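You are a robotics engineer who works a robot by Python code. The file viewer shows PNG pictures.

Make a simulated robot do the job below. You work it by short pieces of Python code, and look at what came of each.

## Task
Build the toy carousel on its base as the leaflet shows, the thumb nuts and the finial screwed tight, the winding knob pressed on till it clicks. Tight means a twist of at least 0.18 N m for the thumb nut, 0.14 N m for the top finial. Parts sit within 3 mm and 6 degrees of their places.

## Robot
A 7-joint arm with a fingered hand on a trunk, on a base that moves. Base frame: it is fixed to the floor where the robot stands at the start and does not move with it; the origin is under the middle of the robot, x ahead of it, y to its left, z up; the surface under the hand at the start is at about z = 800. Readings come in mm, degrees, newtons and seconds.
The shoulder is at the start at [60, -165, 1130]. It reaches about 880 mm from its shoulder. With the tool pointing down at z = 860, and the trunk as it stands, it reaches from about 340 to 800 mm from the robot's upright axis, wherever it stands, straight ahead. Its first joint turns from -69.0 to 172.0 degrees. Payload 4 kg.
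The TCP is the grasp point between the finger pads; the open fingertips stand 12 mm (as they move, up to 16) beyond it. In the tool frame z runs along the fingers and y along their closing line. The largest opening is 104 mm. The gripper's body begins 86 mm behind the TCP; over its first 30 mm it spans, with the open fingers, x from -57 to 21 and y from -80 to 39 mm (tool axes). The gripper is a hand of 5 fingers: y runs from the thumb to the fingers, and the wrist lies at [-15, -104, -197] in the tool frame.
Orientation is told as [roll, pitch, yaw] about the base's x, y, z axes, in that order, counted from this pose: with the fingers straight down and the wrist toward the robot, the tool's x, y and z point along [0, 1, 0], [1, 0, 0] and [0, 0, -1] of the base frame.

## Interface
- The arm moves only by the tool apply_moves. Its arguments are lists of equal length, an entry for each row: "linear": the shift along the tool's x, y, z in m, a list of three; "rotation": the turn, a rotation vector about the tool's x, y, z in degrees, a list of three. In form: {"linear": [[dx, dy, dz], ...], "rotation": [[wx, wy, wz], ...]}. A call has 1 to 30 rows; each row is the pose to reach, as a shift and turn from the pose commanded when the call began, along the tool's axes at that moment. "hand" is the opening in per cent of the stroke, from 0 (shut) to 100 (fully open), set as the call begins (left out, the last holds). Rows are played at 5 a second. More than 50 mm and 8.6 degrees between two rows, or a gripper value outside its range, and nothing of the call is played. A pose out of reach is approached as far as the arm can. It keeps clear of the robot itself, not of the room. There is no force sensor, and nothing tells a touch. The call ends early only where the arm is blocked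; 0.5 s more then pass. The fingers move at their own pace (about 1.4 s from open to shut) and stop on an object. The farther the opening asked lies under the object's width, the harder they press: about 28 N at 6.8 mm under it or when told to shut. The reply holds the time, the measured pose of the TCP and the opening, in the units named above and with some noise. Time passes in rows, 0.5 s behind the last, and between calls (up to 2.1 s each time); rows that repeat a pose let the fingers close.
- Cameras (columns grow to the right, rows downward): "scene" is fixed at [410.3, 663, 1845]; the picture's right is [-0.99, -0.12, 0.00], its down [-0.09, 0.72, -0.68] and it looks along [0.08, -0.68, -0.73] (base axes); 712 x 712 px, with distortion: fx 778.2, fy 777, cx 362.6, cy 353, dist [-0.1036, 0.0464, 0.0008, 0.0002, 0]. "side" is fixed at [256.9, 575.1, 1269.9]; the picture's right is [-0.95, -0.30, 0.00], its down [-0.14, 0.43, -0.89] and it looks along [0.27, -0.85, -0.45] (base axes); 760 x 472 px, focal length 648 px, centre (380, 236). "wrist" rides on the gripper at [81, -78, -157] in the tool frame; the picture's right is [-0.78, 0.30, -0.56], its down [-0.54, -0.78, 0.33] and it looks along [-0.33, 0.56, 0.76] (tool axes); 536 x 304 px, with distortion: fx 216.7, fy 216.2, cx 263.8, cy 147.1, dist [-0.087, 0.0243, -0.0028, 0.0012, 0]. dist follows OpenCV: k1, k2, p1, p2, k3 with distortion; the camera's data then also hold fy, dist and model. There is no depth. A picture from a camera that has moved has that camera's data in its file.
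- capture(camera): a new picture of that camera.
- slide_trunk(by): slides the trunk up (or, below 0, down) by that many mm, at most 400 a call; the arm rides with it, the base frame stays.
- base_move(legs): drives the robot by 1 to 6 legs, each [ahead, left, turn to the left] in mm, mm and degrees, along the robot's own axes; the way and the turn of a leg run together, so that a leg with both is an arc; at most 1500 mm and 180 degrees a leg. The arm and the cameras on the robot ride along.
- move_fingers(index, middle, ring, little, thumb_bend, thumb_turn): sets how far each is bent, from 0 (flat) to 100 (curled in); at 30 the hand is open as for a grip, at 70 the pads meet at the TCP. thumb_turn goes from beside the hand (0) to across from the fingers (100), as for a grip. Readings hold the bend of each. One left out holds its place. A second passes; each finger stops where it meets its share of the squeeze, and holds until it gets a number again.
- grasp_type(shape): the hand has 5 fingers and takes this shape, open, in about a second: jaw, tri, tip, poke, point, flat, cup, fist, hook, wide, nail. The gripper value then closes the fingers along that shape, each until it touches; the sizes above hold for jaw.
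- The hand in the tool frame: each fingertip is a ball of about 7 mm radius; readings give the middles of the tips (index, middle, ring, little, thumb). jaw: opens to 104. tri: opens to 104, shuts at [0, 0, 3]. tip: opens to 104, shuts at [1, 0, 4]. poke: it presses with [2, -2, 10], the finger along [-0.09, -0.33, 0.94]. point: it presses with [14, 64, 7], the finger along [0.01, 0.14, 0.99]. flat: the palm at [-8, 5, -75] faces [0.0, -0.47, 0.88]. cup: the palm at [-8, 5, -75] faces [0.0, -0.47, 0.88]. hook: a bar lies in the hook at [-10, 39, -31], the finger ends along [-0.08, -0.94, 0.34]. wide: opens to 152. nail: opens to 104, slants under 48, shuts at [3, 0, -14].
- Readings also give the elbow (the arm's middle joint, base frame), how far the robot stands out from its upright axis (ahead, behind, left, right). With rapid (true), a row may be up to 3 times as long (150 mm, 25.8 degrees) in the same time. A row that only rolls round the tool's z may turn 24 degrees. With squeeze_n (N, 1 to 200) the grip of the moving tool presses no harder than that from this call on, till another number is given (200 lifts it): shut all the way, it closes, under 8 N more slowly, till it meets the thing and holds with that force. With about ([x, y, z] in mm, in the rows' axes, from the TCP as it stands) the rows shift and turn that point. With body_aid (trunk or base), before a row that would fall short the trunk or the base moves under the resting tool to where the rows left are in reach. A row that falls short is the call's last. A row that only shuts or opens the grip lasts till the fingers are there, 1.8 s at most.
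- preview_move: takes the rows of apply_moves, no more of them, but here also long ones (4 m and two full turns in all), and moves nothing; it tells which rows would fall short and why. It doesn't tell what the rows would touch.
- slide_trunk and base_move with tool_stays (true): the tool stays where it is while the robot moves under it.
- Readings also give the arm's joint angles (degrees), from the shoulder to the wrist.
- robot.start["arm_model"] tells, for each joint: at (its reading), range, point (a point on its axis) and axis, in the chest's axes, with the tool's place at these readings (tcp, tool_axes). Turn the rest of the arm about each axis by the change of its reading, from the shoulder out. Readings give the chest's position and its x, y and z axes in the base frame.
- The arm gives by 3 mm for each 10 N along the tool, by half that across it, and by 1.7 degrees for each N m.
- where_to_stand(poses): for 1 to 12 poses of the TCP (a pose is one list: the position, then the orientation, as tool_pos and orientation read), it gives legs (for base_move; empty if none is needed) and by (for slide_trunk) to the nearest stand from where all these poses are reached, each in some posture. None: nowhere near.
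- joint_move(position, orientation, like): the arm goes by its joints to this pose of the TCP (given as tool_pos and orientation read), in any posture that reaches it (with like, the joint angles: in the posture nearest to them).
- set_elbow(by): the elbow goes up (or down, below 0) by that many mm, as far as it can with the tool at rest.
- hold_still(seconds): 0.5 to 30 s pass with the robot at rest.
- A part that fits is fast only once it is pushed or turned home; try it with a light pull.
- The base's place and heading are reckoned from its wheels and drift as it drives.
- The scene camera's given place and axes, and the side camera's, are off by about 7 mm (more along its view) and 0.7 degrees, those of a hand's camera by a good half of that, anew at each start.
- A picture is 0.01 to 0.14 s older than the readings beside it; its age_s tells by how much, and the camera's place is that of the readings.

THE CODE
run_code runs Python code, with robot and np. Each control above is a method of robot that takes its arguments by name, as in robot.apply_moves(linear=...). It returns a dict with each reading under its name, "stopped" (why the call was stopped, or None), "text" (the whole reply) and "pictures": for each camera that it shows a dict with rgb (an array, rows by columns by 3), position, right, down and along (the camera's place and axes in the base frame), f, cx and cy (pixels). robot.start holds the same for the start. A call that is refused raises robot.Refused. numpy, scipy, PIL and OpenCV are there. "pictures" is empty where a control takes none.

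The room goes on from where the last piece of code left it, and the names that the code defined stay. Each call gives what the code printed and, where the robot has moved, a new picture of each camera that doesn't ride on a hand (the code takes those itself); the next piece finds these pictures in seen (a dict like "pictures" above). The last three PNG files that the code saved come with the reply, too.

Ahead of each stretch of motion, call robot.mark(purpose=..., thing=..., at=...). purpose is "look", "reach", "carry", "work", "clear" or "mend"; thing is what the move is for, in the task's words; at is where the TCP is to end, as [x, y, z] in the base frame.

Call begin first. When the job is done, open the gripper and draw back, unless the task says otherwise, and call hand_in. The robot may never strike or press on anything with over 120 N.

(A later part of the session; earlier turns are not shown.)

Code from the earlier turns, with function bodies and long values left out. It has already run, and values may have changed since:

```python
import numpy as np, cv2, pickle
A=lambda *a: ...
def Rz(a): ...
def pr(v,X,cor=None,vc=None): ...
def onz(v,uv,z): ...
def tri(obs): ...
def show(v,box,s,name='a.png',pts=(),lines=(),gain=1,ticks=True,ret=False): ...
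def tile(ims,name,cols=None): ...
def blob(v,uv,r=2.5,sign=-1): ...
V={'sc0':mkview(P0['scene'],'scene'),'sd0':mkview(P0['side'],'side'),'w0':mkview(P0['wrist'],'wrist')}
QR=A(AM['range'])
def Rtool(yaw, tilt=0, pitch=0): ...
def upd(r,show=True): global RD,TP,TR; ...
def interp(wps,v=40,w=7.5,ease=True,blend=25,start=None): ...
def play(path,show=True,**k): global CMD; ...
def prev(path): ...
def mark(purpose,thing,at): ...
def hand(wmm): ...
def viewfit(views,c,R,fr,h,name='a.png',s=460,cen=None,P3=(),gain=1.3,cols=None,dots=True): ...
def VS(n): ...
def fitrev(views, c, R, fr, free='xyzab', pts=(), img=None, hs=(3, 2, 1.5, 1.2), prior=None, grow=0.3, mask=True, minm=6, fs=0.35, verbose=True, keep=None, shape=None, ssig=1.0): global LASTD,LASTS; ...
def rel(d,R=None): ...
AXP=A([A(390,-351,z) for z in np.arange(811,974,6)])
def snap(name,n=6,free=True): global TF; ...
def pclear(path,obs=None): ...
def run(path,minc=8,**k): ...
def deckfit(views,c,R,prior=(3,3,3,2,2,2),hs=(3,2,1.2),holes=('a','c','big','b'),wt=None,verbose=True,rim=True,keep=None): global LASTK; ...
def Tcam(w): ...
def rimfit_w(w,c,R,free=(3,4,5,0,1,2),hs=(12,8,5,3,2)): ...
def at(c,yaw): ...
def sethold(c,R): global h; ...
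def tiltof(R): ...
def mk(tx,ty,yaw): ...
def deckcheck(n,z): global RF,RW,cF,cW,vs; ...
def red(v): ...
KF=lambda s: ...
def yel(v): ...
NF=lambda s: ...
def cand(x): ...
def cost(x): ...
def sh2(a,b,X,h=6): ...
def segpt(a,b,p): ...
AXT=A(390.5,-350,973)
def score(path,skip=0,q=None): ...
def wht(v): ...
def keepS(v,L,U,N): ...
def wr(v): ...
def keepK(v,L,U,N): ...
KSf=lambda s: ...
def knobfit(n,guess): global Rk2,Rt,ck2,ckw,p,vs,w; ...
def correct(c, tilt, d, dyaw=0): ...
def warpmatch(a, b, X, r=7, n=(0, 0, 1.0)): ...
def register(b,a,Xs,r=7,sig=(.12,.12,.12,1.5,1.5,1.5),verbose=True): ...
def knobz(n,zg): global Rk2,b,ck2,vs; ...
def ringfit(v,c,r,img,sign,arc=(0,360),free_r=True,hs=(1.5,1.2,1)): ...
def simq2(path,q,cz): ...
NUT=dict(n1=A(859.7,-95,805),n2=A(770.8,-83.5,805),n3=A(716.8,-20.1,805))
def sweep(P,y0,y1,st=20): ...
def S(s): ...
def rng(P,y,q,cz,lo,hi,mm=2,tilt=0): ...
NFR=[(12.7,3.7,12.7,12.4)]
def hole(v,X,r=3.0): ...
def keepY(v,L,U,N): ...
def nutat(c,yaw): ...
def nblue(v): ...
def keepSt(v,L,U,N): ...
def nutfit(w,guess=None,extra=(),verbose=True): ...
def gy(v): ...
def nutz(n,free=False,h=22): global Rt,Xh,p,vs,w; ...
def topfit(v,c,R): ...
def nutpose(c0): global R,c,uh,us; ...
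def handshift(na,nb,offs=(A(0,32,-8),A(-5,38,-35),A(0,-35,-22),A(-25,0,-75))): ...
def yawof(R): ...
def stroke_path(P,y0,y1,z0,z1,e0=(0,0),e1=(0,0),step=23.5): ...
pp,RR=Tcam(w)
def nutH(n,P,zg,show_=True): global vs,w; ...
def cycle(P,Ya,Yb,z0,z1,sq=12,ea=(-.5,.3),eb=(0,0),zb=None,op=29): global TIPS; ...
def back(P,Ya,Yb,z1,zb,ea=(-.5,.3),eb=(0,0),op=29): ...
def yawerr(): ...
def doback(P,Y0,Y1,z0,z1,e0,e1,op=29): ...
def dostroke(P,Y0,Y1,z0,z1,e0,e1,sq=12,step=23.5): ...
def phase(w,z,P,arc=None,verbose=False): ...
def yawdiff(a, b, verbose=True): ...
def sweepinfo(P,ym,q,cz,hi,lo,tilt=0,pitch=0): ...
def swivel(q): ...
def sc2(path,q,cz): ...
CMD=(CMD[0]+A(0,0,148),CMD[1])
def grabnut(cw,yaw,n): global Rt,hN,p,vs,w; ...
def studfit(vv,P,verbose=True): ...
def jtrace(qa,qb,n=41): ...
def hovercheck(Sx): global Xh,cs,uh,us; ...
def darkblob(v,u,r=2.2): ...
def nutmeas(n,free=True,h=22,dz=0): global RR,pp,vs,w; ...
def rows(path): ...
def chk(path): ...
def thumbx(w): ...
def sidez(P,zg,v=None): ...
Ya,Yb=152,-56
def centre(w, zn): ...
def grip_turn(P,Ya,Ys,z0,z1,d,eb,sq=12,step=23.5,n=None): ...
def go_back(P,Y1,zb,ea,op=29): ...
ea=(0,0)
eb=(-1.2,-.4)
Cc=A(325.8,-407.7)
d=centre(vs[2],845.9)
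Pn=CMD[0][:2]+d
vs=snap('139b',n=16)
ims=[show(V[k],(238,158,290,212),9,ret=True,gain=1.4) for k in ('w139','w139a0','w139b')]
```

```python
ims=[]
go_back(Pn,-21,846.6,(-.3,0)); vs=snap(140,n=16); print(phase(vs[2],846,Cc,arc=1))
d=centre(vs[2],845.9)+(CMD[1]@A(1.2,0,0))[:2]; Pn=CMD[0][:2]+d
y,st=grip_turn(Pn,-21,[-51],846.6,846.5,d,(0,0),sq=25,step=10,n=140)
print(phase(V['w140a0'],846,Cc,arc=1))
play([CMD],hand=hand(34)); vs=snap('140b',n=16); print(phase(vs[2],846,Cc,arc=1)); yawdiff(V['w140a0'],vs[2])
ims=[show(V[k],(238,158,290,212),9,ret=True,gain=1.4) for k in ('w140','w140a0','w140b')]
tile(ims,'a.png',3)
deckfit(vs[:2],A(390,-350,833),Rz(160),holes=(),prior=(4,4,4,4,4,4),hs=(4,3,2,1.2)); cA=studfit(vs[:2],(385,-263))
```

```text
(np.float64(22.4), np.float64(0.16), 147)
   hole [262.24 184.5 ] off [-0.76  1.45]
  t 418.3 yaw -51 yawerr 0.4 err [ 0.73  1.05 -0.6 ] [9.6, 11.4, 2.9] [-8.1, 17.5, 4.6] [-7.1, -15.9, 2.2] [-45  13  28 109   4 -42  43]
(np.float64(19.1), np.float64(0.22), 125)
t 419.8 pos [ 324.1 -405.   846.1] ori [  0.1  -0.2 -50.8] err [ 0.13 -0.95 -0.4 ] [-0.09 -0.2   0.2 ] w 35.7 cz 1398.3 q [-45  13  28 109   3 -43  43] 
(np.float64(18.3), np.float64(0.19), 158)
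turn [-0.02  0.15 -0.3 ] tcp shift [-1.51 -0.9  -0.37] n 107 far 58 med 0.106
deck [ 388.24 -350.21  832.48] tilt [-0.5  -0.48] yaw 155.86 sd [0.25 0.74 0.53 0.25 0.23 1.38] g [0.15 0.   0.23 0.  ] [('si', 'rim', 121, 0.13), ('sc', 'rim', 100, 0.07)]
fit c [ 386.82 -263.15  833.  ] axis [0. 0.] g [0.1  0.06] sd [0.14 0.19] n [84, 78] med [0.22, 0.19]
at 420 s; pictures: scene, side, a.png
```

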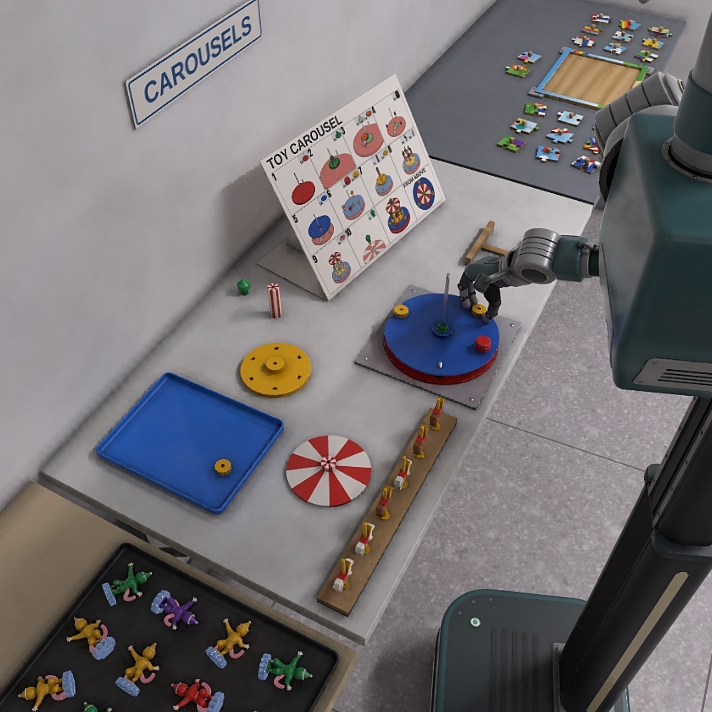

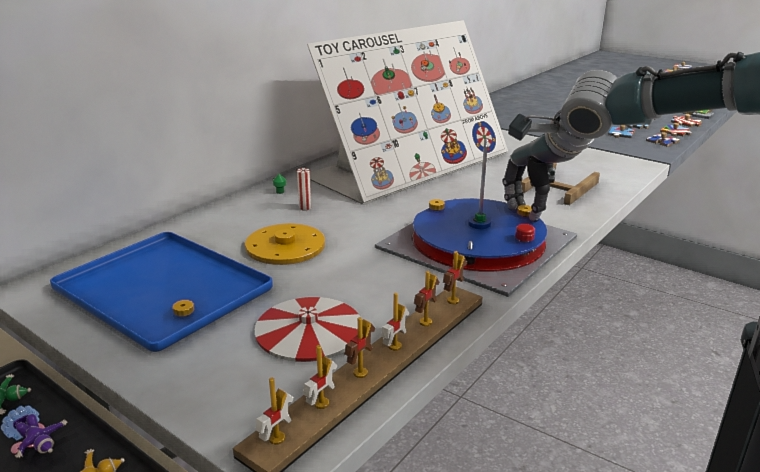

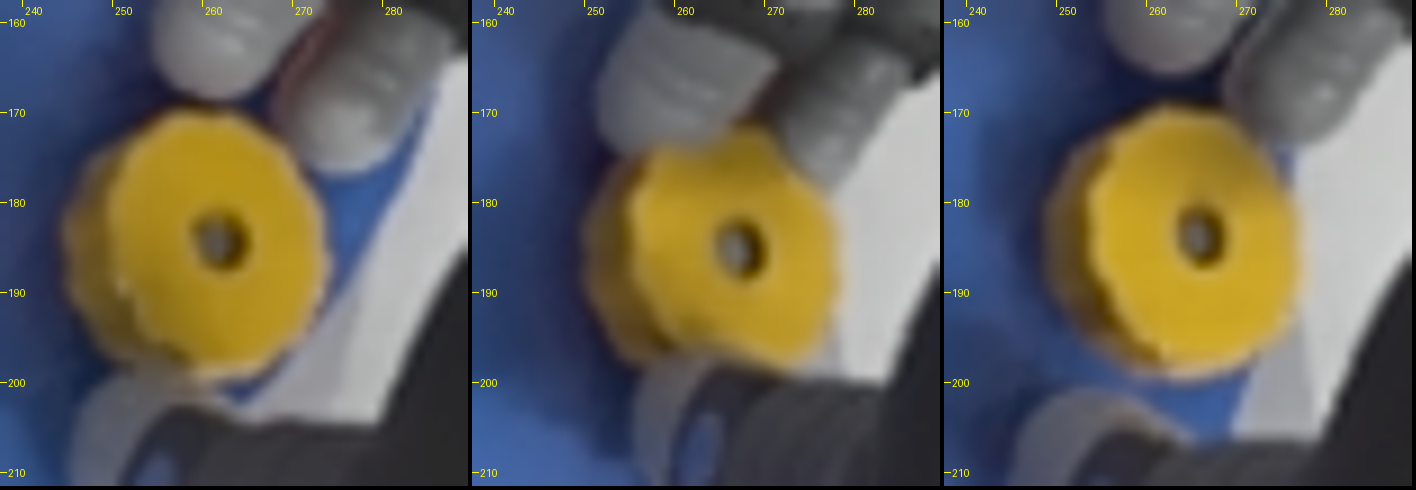

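```python
AXn=A(388.3,-350.0); print(AXP[:3],AXP[-1],AXT)
A_=A(*cA[:2],844); q0=A(RD['joint angles']); cz=RD['chest position'][2]
N=NUT['n3']; print(phase(V['w121'],817.6,N),phase(V['w123'],817.6,N))
print([(y,pclear([(A(*A_[:2],847),Rtool(y))])['axle']) for y in range(-200,61,10)])
for yt in (-10,5,20):
    p1=interp([(CMD[0]+A(0,0,25),CMD[1]),(A(315,-340,905),Rtool(-45)),(A(380,-245,925),Rtool(-30)),(N+A(-60,-40,100),Rtool(yt)),(N+A(0,0,66),Rtool(yt)),(N+A(0,0,50),Rtool(yt)),(N+A(0,0,14),Rtool(yt))],v=45,w=8)
    q1,s=sc2(p1,q0,cz); print(yt,s)
    for ya in (25,10,-10):
        p2=interp([(N+A(-16,-12,64),Rtool(yt)),(A_+A(50,15,70),Rtool(ya)),(A_+A(0,0,62),Rtool(ya)),(A_+A(0,0,4),Rtool(ya))],start=p1[-1],v=45,w=8)
        q2,s=sc2(p2,q1,cz); print('    ',ya,s)
        r=simq2(sweep(A(*A_[:2],847),ya,-180,10),q2,cz); print('        ',[(int(round(y)),int(np.minimum(x[0]-QR[:,0],QR[:,1]-x[0]).min()),int(x[0][5])) for y,x in zip(np.linspace(ya,-180,len(r)+1)[1:],r) if x[1]<.5][::2])
```

```text
[[ 390. -351.  811.]
 [ 390. -351.  817.]
 [ 390. -351.  823.]] [ 390. -351.  973.] [ 390.5 -350.   973. ]
(np.float64(5.2), np.float64(0.19), 170) (np.float64(6.5), np.float64(0.1), 154)
[(-200, 27), (-190, 39), (-180, 53), (-170, 67), (-160, 64), (-150, 58), (-140, 52), (-130, 47), (-120, 42), (-110, 39), (-100, 38), (-90, 38), (-80, 39), (-70, 32), (-60, 26), (-50, 22), (-40, 20), (-30, 21), (-20, 25), (-10, 30), (0, 37), (10, 35), (20, 28), (30, 21), (40, 14), (50, 9), (60, 5)]
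-10 {'e': 0.0, 'M': [14, 20, 118, 12, 146, 46, 129], 'dq': 11, 'fa': 172, 'n': 17, 'q': [18, -3, -16, 64, -18, -49, 34], 'sw': -3, 'leaf': 235, 'axle': 23, 'horse': 52}
     25 {'e': 0.0, 'M': [13, 21, 131, 25, 113, 54, 140], 'dq': 11, 'fa': 121, 'n': 13, 'q': [-45, 51, -1, 108, 51, -21, -17], 'sw': -100, 'leaf': 240, 'axle': 24, 'horse': 91}
         [(15, 20, -27), (-4, 22, -36), (-24, 23, -43), (-43, 7, -46), (-63, 1, -51), (-82, 1, -63), (-102, 2, -77), (-121, 0, -87), (-141, 0, -97), (-160, 0, -104), (-180, 2, -110)]
     10 {'e': 0.0, 'M': [15, 21, 131, 22, 131, 53, 140], 'dq': 11, 'fa': 138, 'n': 13, 'q': [-46, 38, 5, 112, 32, -27, 1], 'sw': -86, 'leaf': 239, 'axle': 35, 'horse': 87}
         [(0, 21, -32), (-20, 25, -41), (-40, 14, -46), (-60, 7, -53), (-80, 1, -62), (-100, 2, -76), (-120, 0, -86), (-140, 0, -96), (-160, 0, -103), (-180, 1, -109)]
     -10 {'e': 0.0, 'M': [18, 21, 131, 18, 147, 52, 140], 'dq': 11, 'fa': 159, 'n': 13, 'q': [-44, 24, 9, 115, 11, -36, 21], 'sw': -67, 'leaf': 242, 'axle': 30, 'horse': 79}
         [(-20, 23, -40), (-40, 20, -47), (-60, 6, -53), (-80, 1, -62), (-100, 1, -75), (-120, 0, -86), (-140, 0, -96), (-160, 0, -103), (-180, 1, -109)]
5 {'e': 0.0, 'M': [14, 26, 118, 12, 158, 49, 129], 'dq': 11, 'fa': 172, 'n': 17, 'q': [19, 3, -21, 64, -1, -46, 17], 'sw': -12, 'leaf': 235, 'axle': 23, 'horse': 53}
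     25 {'e': 0.0, 'M': [13, 27, 127, 25, 114, 57, 155], 'dq': 11, 'fa': 121, 'n': 13, 'q': [-45, 52, -2, 108, 50, -20, -15], 'sw': -101, 'leaf': 240, 'axle': 24, 'horse': 91}
         [(15, 20, -26), (-4, 22, -36), (-24, 24, -42), (-43, 8, -46), (-63, 1, -52), (-82, 2, -64), (-102, 2, -77), (-121, 0, -87), (-141, 0, -97), (-160, 0, -104), (-180, 2, -110)]
     10 {'e': 0.0, 'M': [15, 27, 127, 22, 132, 56, 155], 'dq': 11, 'fa': 138, 'n': 13, 'q': [-46, 39, 4, 112, 31, -27, 3], 'sw': -87, 'leaf': 239, 'axle': 35, 'horse': 89}
         [(0, 20, -32), (-20, 24, -41), (-40, 15, -46), (-60, 1, -50), (-80, 1, -62), (-100, 1, -75), (-120, 0, -86), (-140, 0, -96), (-160, 0, -103), (-180, 1, -109)]
     -10 {'e': 0.0, 'M': [18, 27, 127, 18, 151, 54, 148], 'dq': 11, 'fa': 159, 'n': 13, 'q': [-45, 24, 8, 115, 11, -36, 22], 'sw': -68, 'leaf': 242, 'axle': 30, 'horse': 80}
         [(-20, 23, -40), (-40, 21, -48), (-60, 7, -53), (-80, 2, -63), (-100, 2, -76), (-120, 1, -87), (-140, 0, -96), (-160, 0, -104), (-180, 2, -110)]
20 {'e': 0.0, 'M': [14, 32, 118, 12, 145, 52, 129], 'dq': 11, 'fa': 172, 'n': 17, 'q': [22, 9, -27, 63, 18, -43, -1], 'sw': -23, 'leaf': 235, 'axle': 23, 'horse': 55}
     25 {'e': 0.0, 'M': [12, 33, 121, 25, 115, 60, 159], 'dq': 11, 'fa': 121, 'n': 13, 'q': [-45, 53, -3, 108, 49, -19, -13], 'sw': -103, 'leaf': 240, 'axle': 24, 'horse': 91}
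         [(15, 20, -25), (-4, 22, -36), (-24, 25, -42), (-43, 8, -46), (-63, 2, -52), (-82, 2, -64), (-102, 0, -75), (-121, 0, -87), (-141, 0, -97), (-160, 0, -104), (-180, 2, -110)]
     10 {'e': 0.0, 'M': [14, 33, 121, 22, 133, 59, 162], 'dq': 11, 'fa': 138, 'n': 13, 'q': [-46, 40, 4, 112, 30, -27, 5], 'sw': -88, 'leaf': 239, 'axle': 35, 'horse': 90}
         [(0, 20, -32), (-20, 24, -41), (-40, 15, -46), (-60, 1, -50), (-80, 2, -62), (-100, 2, -76), (-120, 0, -87), (-140, 0, -96), (-160, 0, -104), (-180, 1, -110)]
     -10 {'e': 0.0, 'M': [18, 33, 121, 18, 147, 57, 146], 'dq': 11, 'fa': 159, 'n': 13, 'q': [-45, 25, 7, 115, 10, -36, 24], 'sw': -69, 'leaf': 242, 'axle': 30, 'horse': 81}
         [(-20, 23, -40), (-40, 22, -48), (-60, 8, -54), (-80, 3, -63), (-100, 0, -74), (-120, 0, -86), (-140, 0, -96), (-160, 0, -104), (-180, 1, -110)]
at 420 s; pictures: none, as the robot has not moved
```

```python
yt=19
path=interp([(CMD[0]+A(0,0,25),CMD[1]),(A(315,-340,905),Rtool(-45)),(A(380,-245,928),Rtool(-30)),(N+A(-60,-40,100),Rtool(yt-6)),(N+A(0,0,66),Rtool(yt)),(N+A(0,0,50),Rtool(yt))],v=45,w=8)
print(S(score(path)))
mark('reach','thumb nut',N+A(0,0,13.7))
run(path)
vs=snap(141,n=12)
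c,R=fitrev(vs,N,np.eye(3),NFR,free='xyz',img=yel,mask=False)
cw,R=fitrev(vs[2:],A(*c[:2],805),np.eye(3),NFR,free='xy',img=yel,mask=False)
viewfit(vs,cw,R,NFR,22,'a.png',s=400)
print(vs[2]['T'][0]-CMD[0],RD['fingertips'],phase(vs[2],817.6,cw))
```

```text
{'e': 0.02, 'm': 11.8, 'M': [14, 32, 118, 12, 148, 50, 129], 'ax': 23, 'horse': 55, 'leaf': 235, 'dq': 12, 'fa': 172, 'n': 16, 'q': [21, 9, -25, 71, 16, -50, 2], 'ez': 1179}
end q [ 21   9 -25  71  16 -50   2] min margins [ 14  32 118  12 148  50 129] elbow-axle 216 elbow end [ 322.06 -172.74 1089.68] err 0.0 {'leaf': 235, 'axle': 23, 'horse': 55}
t 424.1 pos [715.6 -20.3 853.5] ori [-0.3  0.1 18.9] err [-1.2 -0.2 -1.5] [-0.32 -0.   -0.1 ] w 35.7 cz 1399.7 q [ 21  12 -29  72  16 -49   6] 
fit c [716.86 -19.2  806.01] axis [0. 0.] g [-0.13 -0.07 -0.02] sd [0.15 0.18 0.25] n [82, 78, 80] med [0.28, 0.2, 0.28] 
fit c [717.89 -19.02 805.  ] axis [0. 0.] g [0.01] sd [0.13 0.12] n [80] med [0.15] 
[-0.58 -0.08 -0.83] [[8.7, 24.1, 3.8], [-8.9, 23.9, 4.1], [-24.9, -6.9, -56.6], [-36.5, -8.0, -62.3], [0.3, -25.5, 3.1]] (np.float64(6.3), np.float64(0.21), 170)
at 424 s; pictures: scene, side, a.png
```

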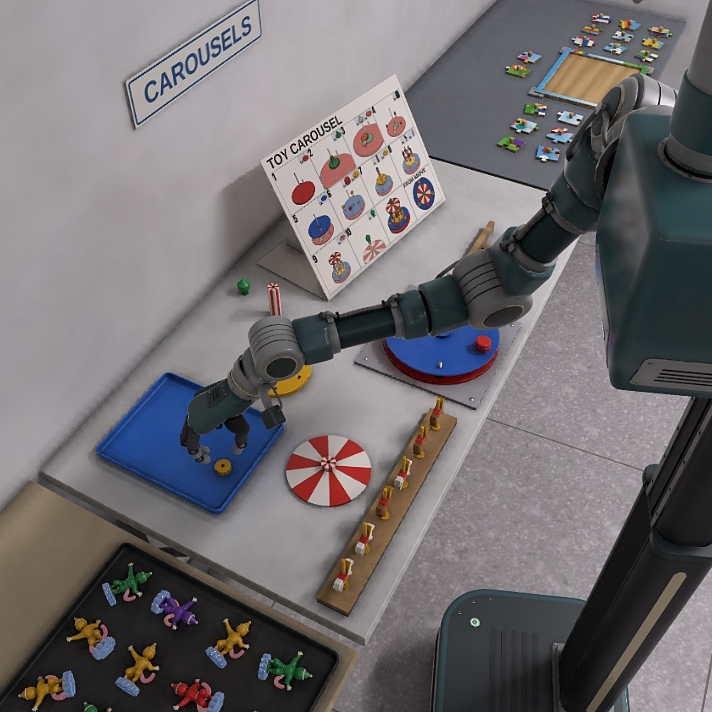

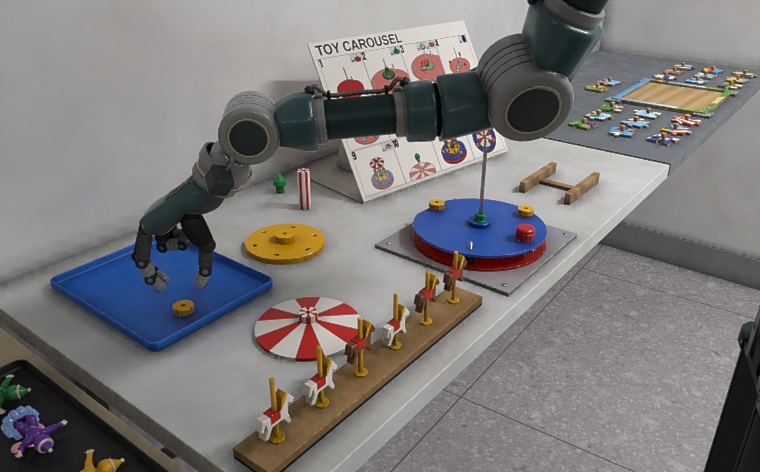

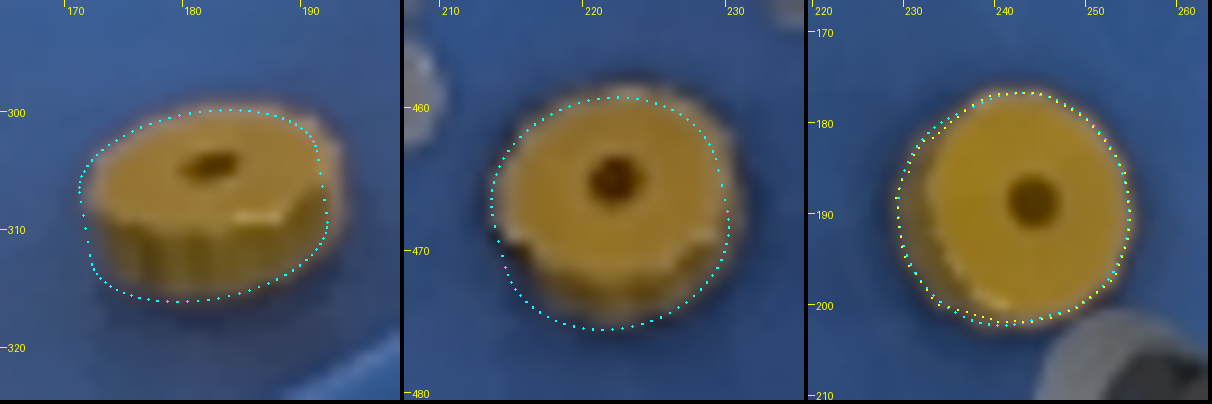

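```python
e=vs[2]['T'][0]-CMD[0]; Rg=Rtool(yt); G_=A(*cw[:2],819.2)-A(e[0],e[1],0)
play(interp([(G_+A(0,0,8),Rg),(G_,Rg)],v=16))
play([CMD],hand=0,squeeze_n=12)
vs=snap(142,n=12); print(RD['fingertips']); w=vs[2]; p,Rt=w['T']
u0=blob(w,blob(w,pr(w,cw+A(0,0,12.6)),6),4.3); X=onz(w,u0,817.6); h_=Rt.T@(X-p); print('hole',u0,X,h_,p-CMD[0]); hN=h_+A(0,0,12.9)
assert 15<RD['grip_width']<22 and np.linalg.norm(h_[:2])<3
Y0=22; mark('carry','thumb nut',A_+A(0,0,8))
path=[rel((0,0,4)),rel((0,0,12))]+interp([rel((-16,-12,60)),(A_+A(60,25,72),Rtool(Y0)),nutat(A_+A(0,0,52),Y0)],v=45,start=rel((0,0,12)))+[nutat(A_+A(0,0,z),Y0) for z in (40,29,23)]
print(S(score(path))); run(path)
vs=snap(143,n=16); w=vs[2]; p,Rt=w['T']; print(p-CMD[0],RD['fingertips'],swivel(A(RD['joint angles'])))
hovercheck(A_); show(w,(60,0,460,304),2.5,'b.png',gain=1.3)
prev([rel((0,0,-30))]+sweep(CMD[0]+A(0,0,-33),Y0,-180,12))
```

```text
t 425.4 pos [719.5 -20.5 817.6] ori [-0.2  0.1 18.9] err [ 1.03 -1.57 -1.6 ] [-0.22  0.03 -0.1 ] w 35.7 cz 1399.7 q [ 22  10 -30  64  17 -42   4] 
t 426.7 pos [719.4 -20.5 818.1] ori [ 0.  -0.1 19. ] err [ 0.93 -1.57 -1.1 ] [ 0.03 -0.09  0.  ] w 19.8 cz 1399.7 q [ 22  10 -30  64  17 -42   4] 
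[[8.7, 15.3, 3.8], [-9.4, 14.6, 4.0], [-25.0, -6.3, -57.4], [-35.3, -8.9, -63.6], [-0.8, -19.0, 3.3]]
hole [262.09 184.74] [717.74 -19.13 817.6 ] [ 0.68 -1.06  1.61] [ 0.49 -0.49  0.01]
{'e': 0.05, 'm': 9.1, 'M': [9, 33, 117, 24, 124, 60, 166], 'ax': 28, 'horse': 93, 'leaf': 249, 'dq': 13, 'fa': 145, 'n': 16, 'q': [-51, 55, 2, 115, 39, -20, 2], 'ez': 1283}
end q [-51  55   2 115  39 -20   2] min margins [  9  33 117  24 124  60 166] elbow-axle 200 elbow end [  50.82 -405.32 1264.25] err 0.0 {'leaf': 249, 'axle': 28, 'horse': 93}
t 430.9 pos [ 388.  -264.   880.9] ori [ 0.2  0.2 22.1] err [-0.06 -0.62 -0.61] [0.11 0.26 0.1 ] w 17.7 cz 1400.1 q [-51  55   2 115  38 -21   2] 
[-0.2  -0.27 -0.32] [[8.9, 15.1, 4.0], [-9.4, 14.0, 4.1], [-25.0, -4.7, -64.4], [-37.5, -5.2, -70.0], [-0.3, -18.0, 3.3]] -104
fit c [ 386.97 -263.64  833.  ] axis [0. 0.] g [0.11] sd [0.24 0.14] n [58] med [0.18] 
fit c [ 386.8  -263.21  833.  ] axis [0. 0.] g [0.05 0.03] sd [0.14 0.19] n [84, 78] med [0.17, 0.13] 
fit c [ 386.84 -263.47  833.  ] axis [0. 0.] g [0.09 0.02 0.03] sd [0.12 0.12] n [84, 78, 59] med [0.05, 0.22, 0.24] 
hole [262.29 184.98] [ 386.62 -263.71  879.58] [ 0.42 -1.16  1.61]
side hole [472.21 219.53] [471.85 219.2 ] (array([ 386.46, -263.68,  879.47]), array([-0.19,  0.11, -0.26, -0.24]))
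would fall short: row 18 (row 18: the arm would meet the robot's body; short by 0.0 mm and 10.0 degrees; another posture of the arm reaches the last pose; with body_aid the robot looks for a place from which the rows are in reach)
fingertips at the last pose, as now bent (base frame): [[373.0, -273.0, 844.0], [374.0, -255.0, 844.0], [392.0, -239.0, 913.0], [393.0, -227.0, 918.0], [406.0, -264.0, 845.0]]
at 431 s; pictures: scene, side, a.png, b.png
```

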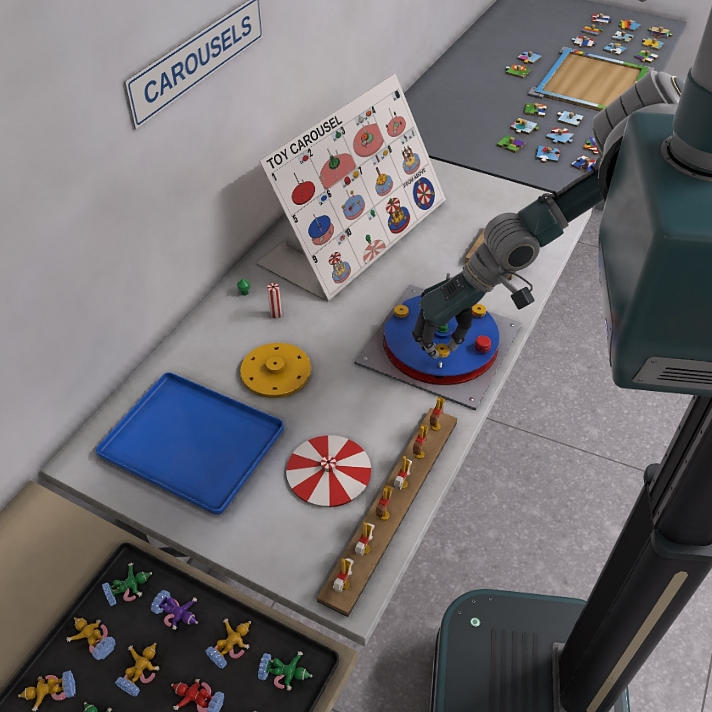

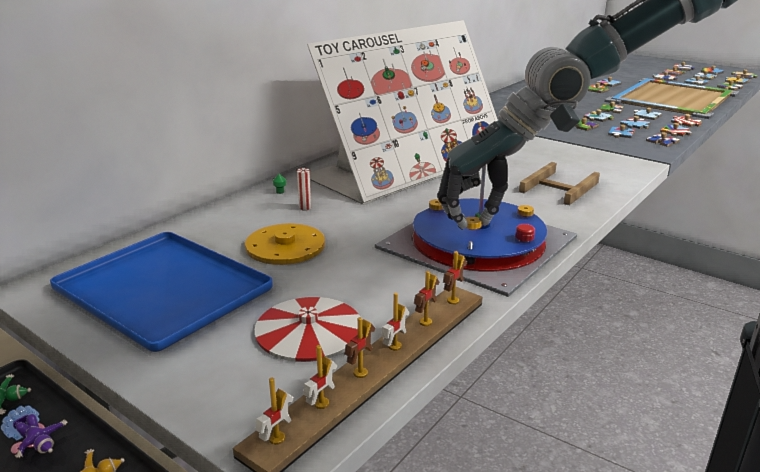

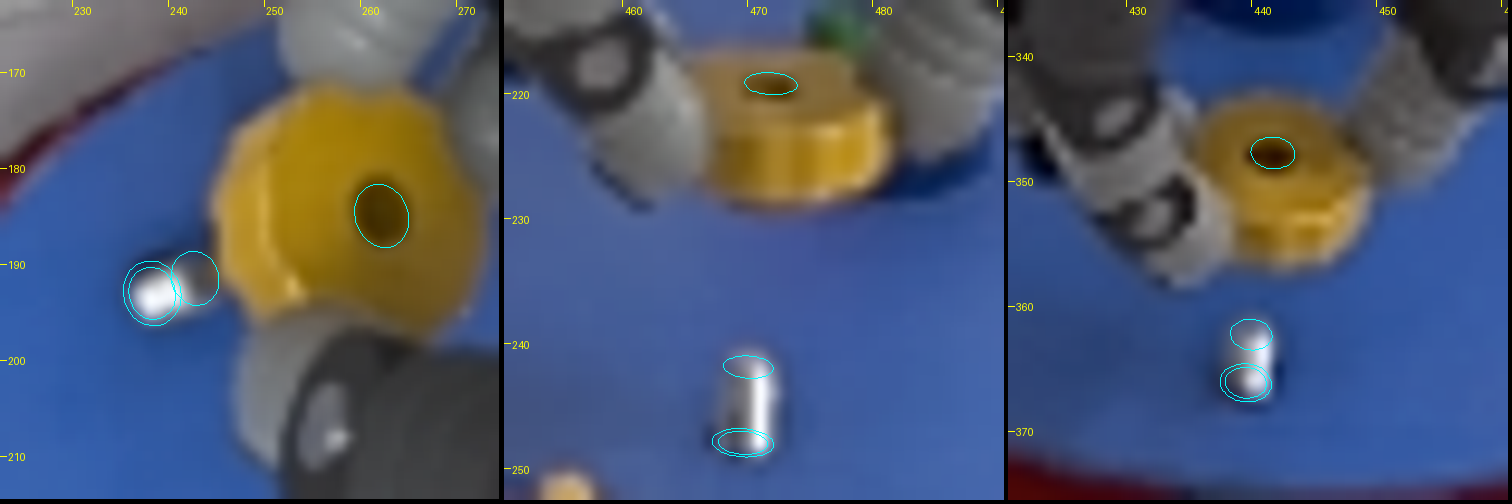

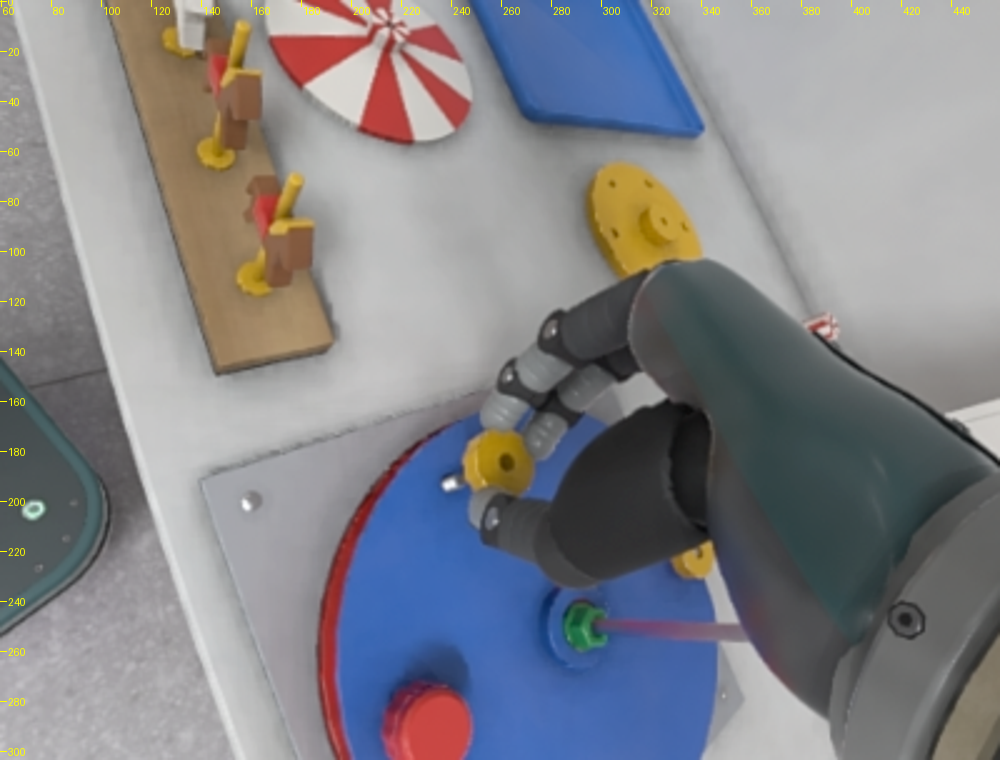

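```python
ref=w; XR=[onz(w,A(160,200),808.5),onz(w,A(141,191),807),onz(w,A(293,250),848),onz(w,A(148,147),815),onz(w,A(190,138),815),onz(w,A(161,111),818),onz(w,A(305,92),810),onz(w,A(337,224),846),onz(w,A(231,277),850)]
Sx=A(386.85,-263.5); d=A(.3,.2,0); gap=879.5-12.9-844.2
play([rel(d*.7+A(0,0,-6)),rel(d+A(0,0,-14)),rel(d+A(0,0,-gap+4)),rel(d+A(0,0,-gap+1.3))])
Xh,X=nutmeas(144); register(w,ref,XR)
u=darkblob(vs[1],pr(vs[1],X)); print(tri([(vs[0],darkblob(vs[0],pr(vs[0],X))),(vs[1],u)]))
```

```text
t 432.0 pos [ 388.3 -263.9  861.5] ori [ 0.2  0.2 22.1] err [-0.06 -0.72  1.09] [0.11 0.26 0.1 ] w 17.6 cz 1400.1 q [-48  54  -2 112  38 -19   1] 
hand [ 388.77 -263.67  860.79] -CMD [ 0.41 -0.49  0.39] hole px [262.1  185.31] [470.99 231.99] wrist [ 387.28 -263.86  858.99] tri [ 386.87 -263.71  859.34] [-0.16  0.09 -0.21 -0.2 ]
register 8 shift [ 0.33 -0.23 -0.21] rot [-0.02 -0.02 -0.01] [([0.35, 0.0], 0.32), ([-0.03, 0.06], 0.24), ([0.03, 0.07], 0.34), ([0.03, -0.17], 0.15), ([0.02, -0.03], 0.15), ([-0.18, 0.18], 0.38), ([-0.1, -0.01], 0.3), ([-0.04, 0.01], 0.1)]
(array([ 386.68, -264.25,  858.78]), array([-0.04,  0.01,  0.05, -0.02]))
at 432 s; pictures: scene, side, a.png
```

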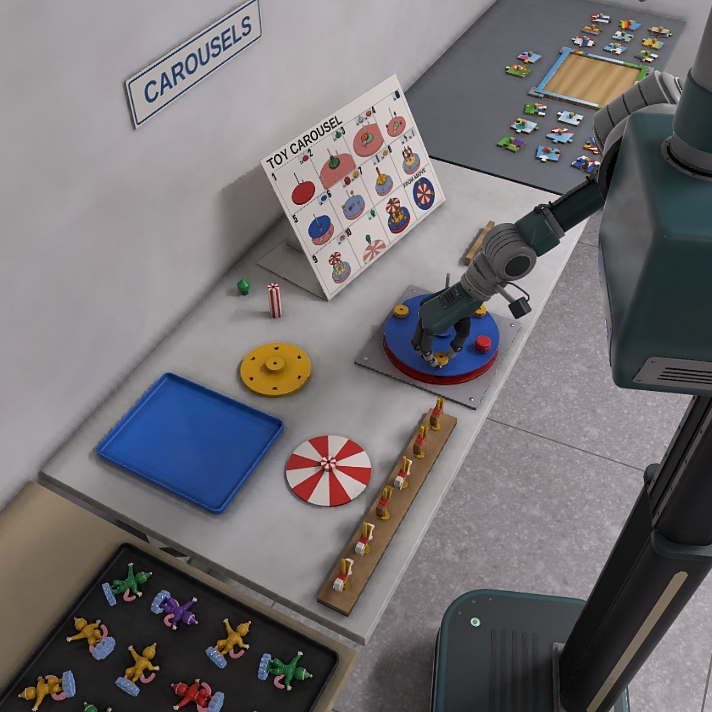

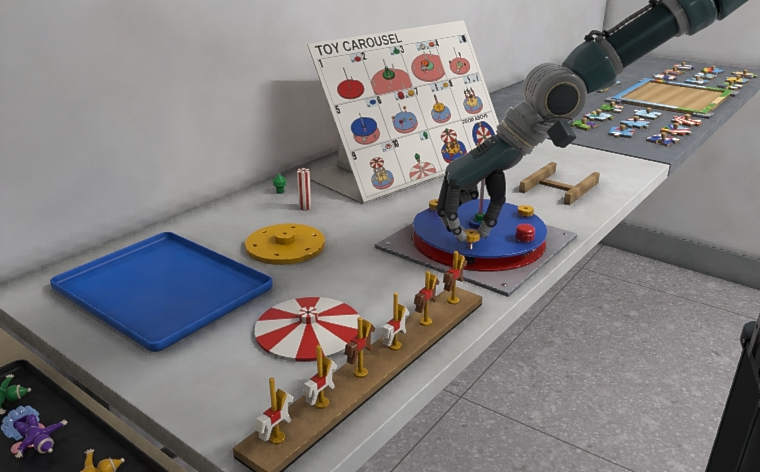

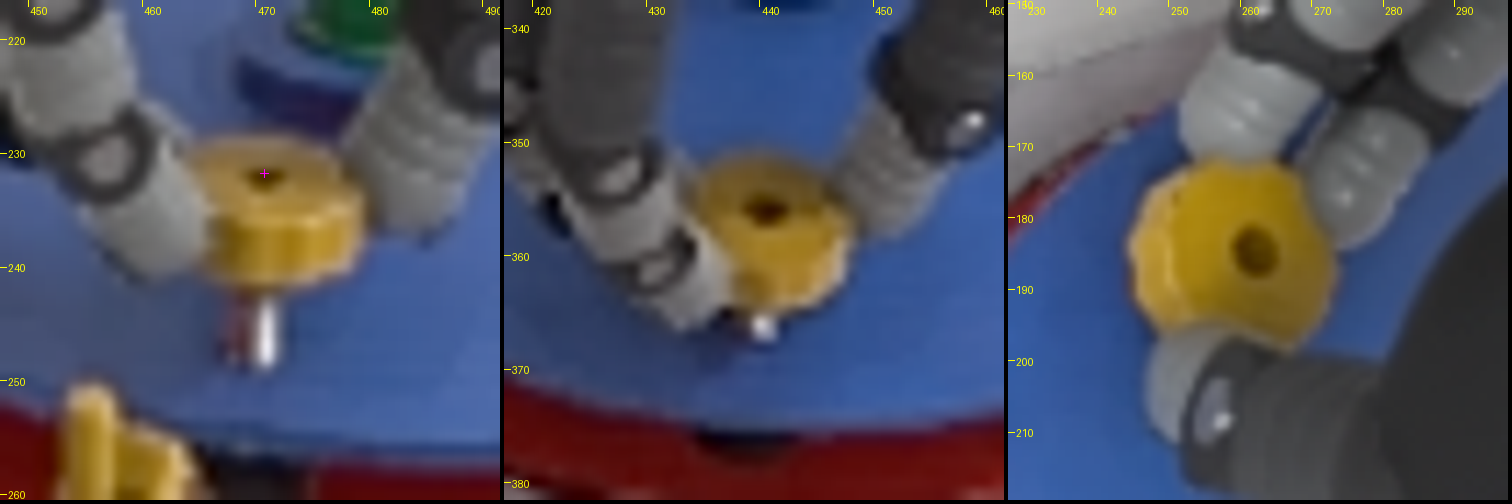

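```python
play([rel((-.1,.3,-1.8)),rel((-.1,.35,-3.9))])
Xh,X=nutmeas(145,free=False)
```

```text
t 432.8 pos [ 387.9 -262.5  857.6] ori [ 0.2  0.2 22.1] err [-0.36  0.33  1.09] [0.11 0.26 0.1 ] w 17.3 cz 1400.1 q [-47  54  -3 111  38 -19   0] 
hand [ 389.27 -263.24  857.66] -CMD [ 1.01 -0.4   1.15] hole px [263.36 185.79] [470.37 233.41] wrist [ 388.5  -264.6   855.86] tri [ 387.75 -264.3   856.68] [-0.18  0.1  -0.24 -0.23]
at 433 s; pictures: scene, side, a.png
```

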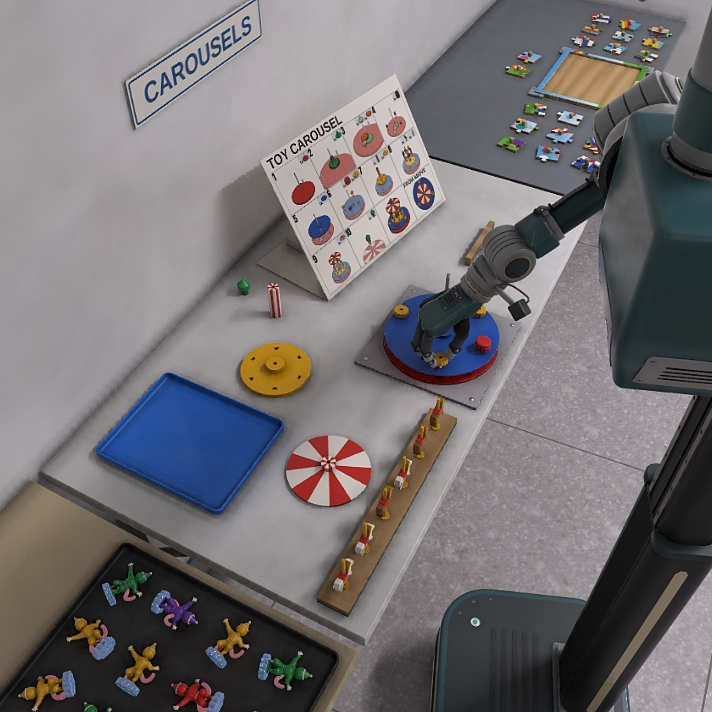

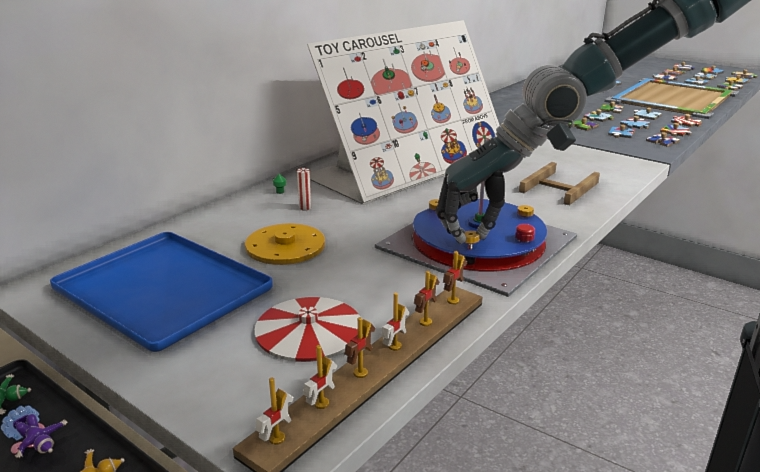

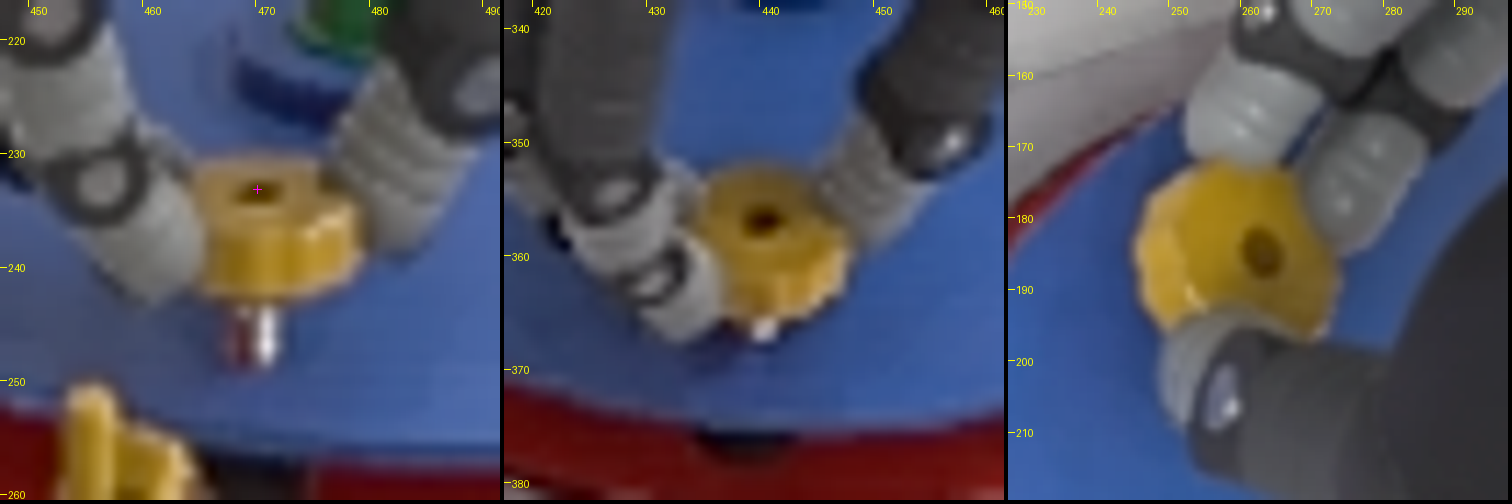

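```python
for n in (144,145):
    vv=VS(n); b=vv[2]; X0=X if n==145 else A(386.87,-263.71,859.34); uh=hole(b,X0); us=darkblob(vv[0],pr(vv[0],X0)); uc=darkblob(vv[1],pr(vv[1],X0))
    c,R=fitrev(vv,X0-A(0,0,12.4),np.eye(3),NFR,free='xyzab',img=yel,mask=False,keep=keepY,prior=(2,2,2,9,9),pts=[(b,A(0,0,12.4),uh,.1),(vv[0],A(0,0,12.4),us,.15),(vv[1],A(0,0,12.4),uc,.15)])
dd=A(-1.0,.9,0)
play([rel(dd*k) for k in (.33,.66,1)])
Xh,X=nutmeas(146,free=False)
```

```text
fit c [ 387.22 -262.91  846.8 ] axis [-1.04 -3.89] g [ 0.01 -0.   -0.03] sd [0.33 0.26 0.18 1.23 1.62] n [41, 43, 39] med [0.23, 0.21, 0.17] 
fit c [ 386.86 -262.78  844.43] axis [ 3.87 -6.65] g [0.1  0.11 0.12] sd [0.33 0.27 0.19 1.24 1.62] n [35, 41, 34] med [0.18, 0.29, 0.19] 
t 433.5 pos [ 389.4 -262.9  858. ] ori [ 0.1  0.2 22.1] err [ 2.14 -0.97  1.49] [0.02 0.22 0.1 ] w 17.3 cz 1400.1 q [-47  54  -3 111  38 -19   0] 
hand [ 388.89 -262.64  857.49] -CMD [ 1.63 -0.7   0.99] hole px [263.42 185.74] [470.38 233.6 ] wrist [ 388.22 -264.    855.69] tri [ 387.51 -263.71  856.56] [-0.12  0.07 -0.16 -0.15]
at 434 s; pictures: scene, side, a.png
```

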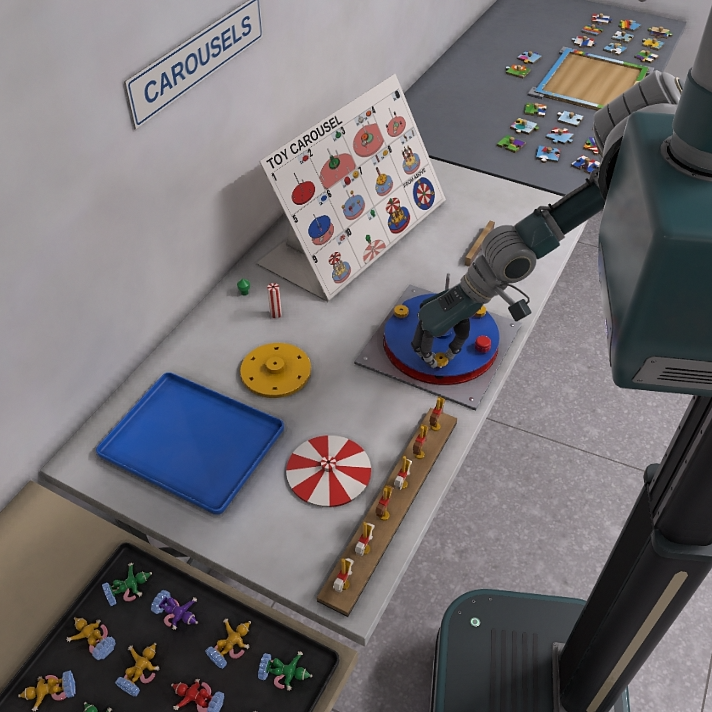

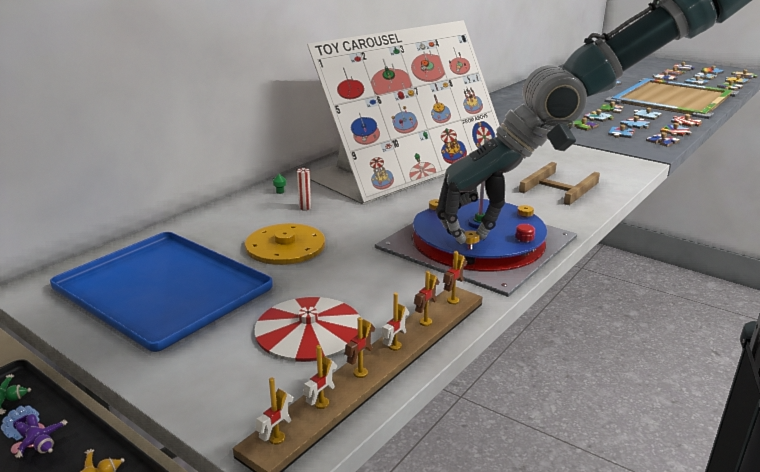

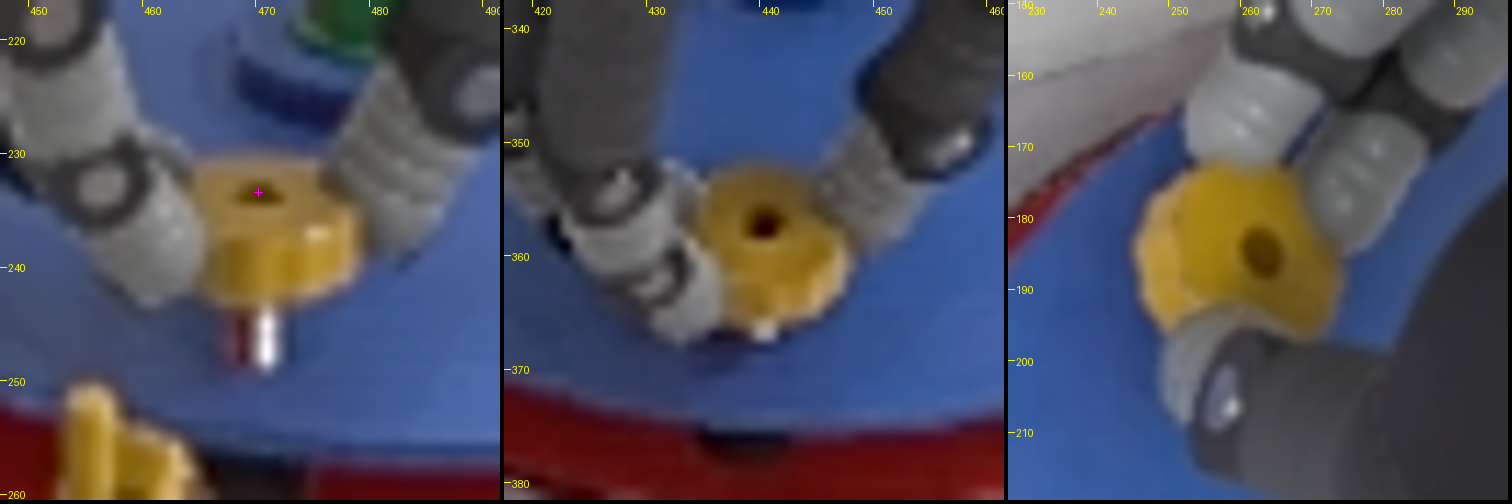

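```python
e=pp-CMD[0]; cb=A(386.5,-263.1,843.7)
T1=correct(cb-A(e[0],e[1],e[2]),A(4.5,-3),A(.35,-.35,0))
play(interp([T1],w=1.9,ease=False))
Xh,X=nutmeas(147,free=False)
vv=vs; b=w; uh=hole(b,X); us=darkblob(vv[0],pr(vv[0],X)); uc=darkblob(vv[1],pr(vv[1],X))
c,R=fitrev(vv,X-A(0,0,12.4),np.eye(3),NFR,free='xyzab',img=yel,mask=False,keep=keepY,prior=(2,2,2,9,9),pts=[(b,A(0,0,12.4),uh,.1),(vv[0],A(0,0,12.4),us,.15),(vv[1],A(0,0,12.4),uc,.15)])
```

```text
t 434.5 pos [ 386.9 -261.4  857.8] ori [-4.4 -2.8 22.2] err [0.38 0.16 1.19] [-0.03  0.25  0.08] w 17.2 cz 1400.1 q [-49  47   0 112  31 -18  -2] 
hand [ 386.91 -261.81  856.86] -CMD [ 0.39 -0.25  0.26] hole px [263.32 185.33] [471.44 234.44] wrist [ 386.67 -262.98  854.96] tri [ 385.66 -262.53  856.06] [-0.12  0.06 -0.14 -0.17]
fit c [ 386.02 -262.93  843.51] axis [-1.38  1.98] g [0.18 0.13 0.12] sd [0.36 0.26 0.17 1.2  1.74] n [35, 45, 37] med [0.17, 0.2, 0.17]
at 435 s; pictures: scene, side, a.png
```

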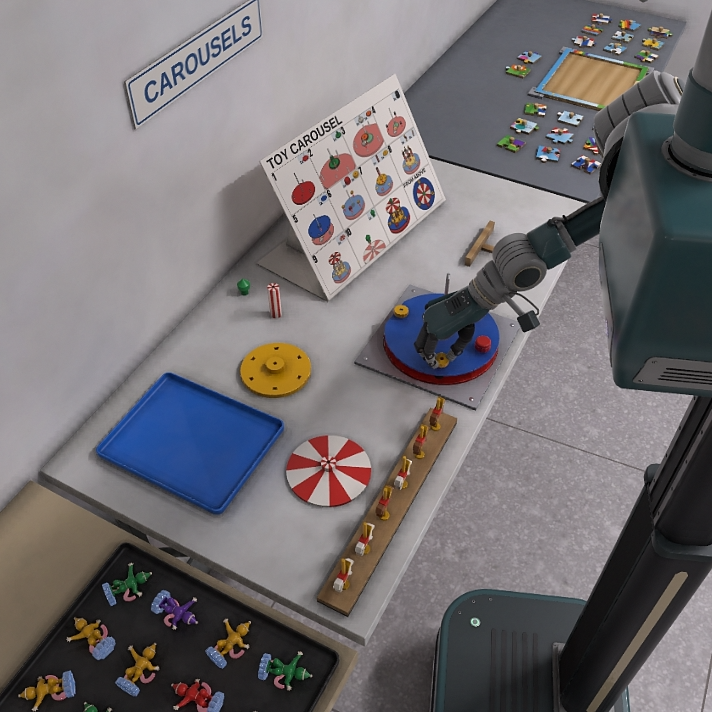

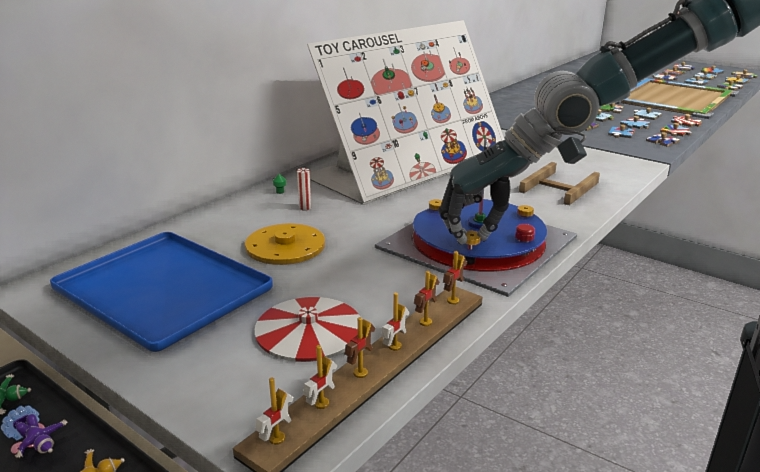

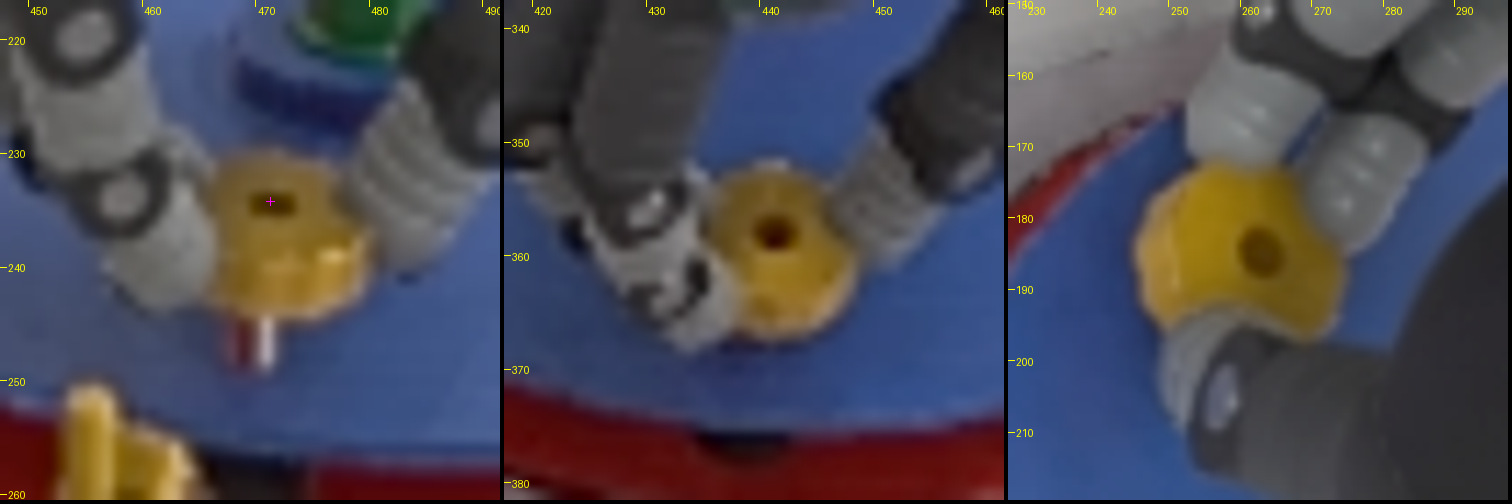

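```python
play([rel((.2,-.15,-.7)),rel((.45,-.35,-1.2)),rel((.7,-.55,-1.7))])
Xh,X=nutmeas(148,free=False)
```

```text
t 435.5 pos [ 387.1 -262.1  855.1] ori [-4.3 -2.8 22.2] err [-0.12  0.01  0.19] [0.07 0.29 0.09] w 17.2 cz 1400.1 q [-49  47   0 112  31 -18  -2] 
hand [ 388.09 -262.1   855.09] -CMD [0.87 0.01 0.18] hole px [263.25 185.41] [470.95 235.38] wrist [ 387.73 -263.27  853.18] tri [ 386.45 -262.7   854.51] [-0.2   0.09 -0.23 -0.28]
at 436 s; pictures: scene, side, a.png
```

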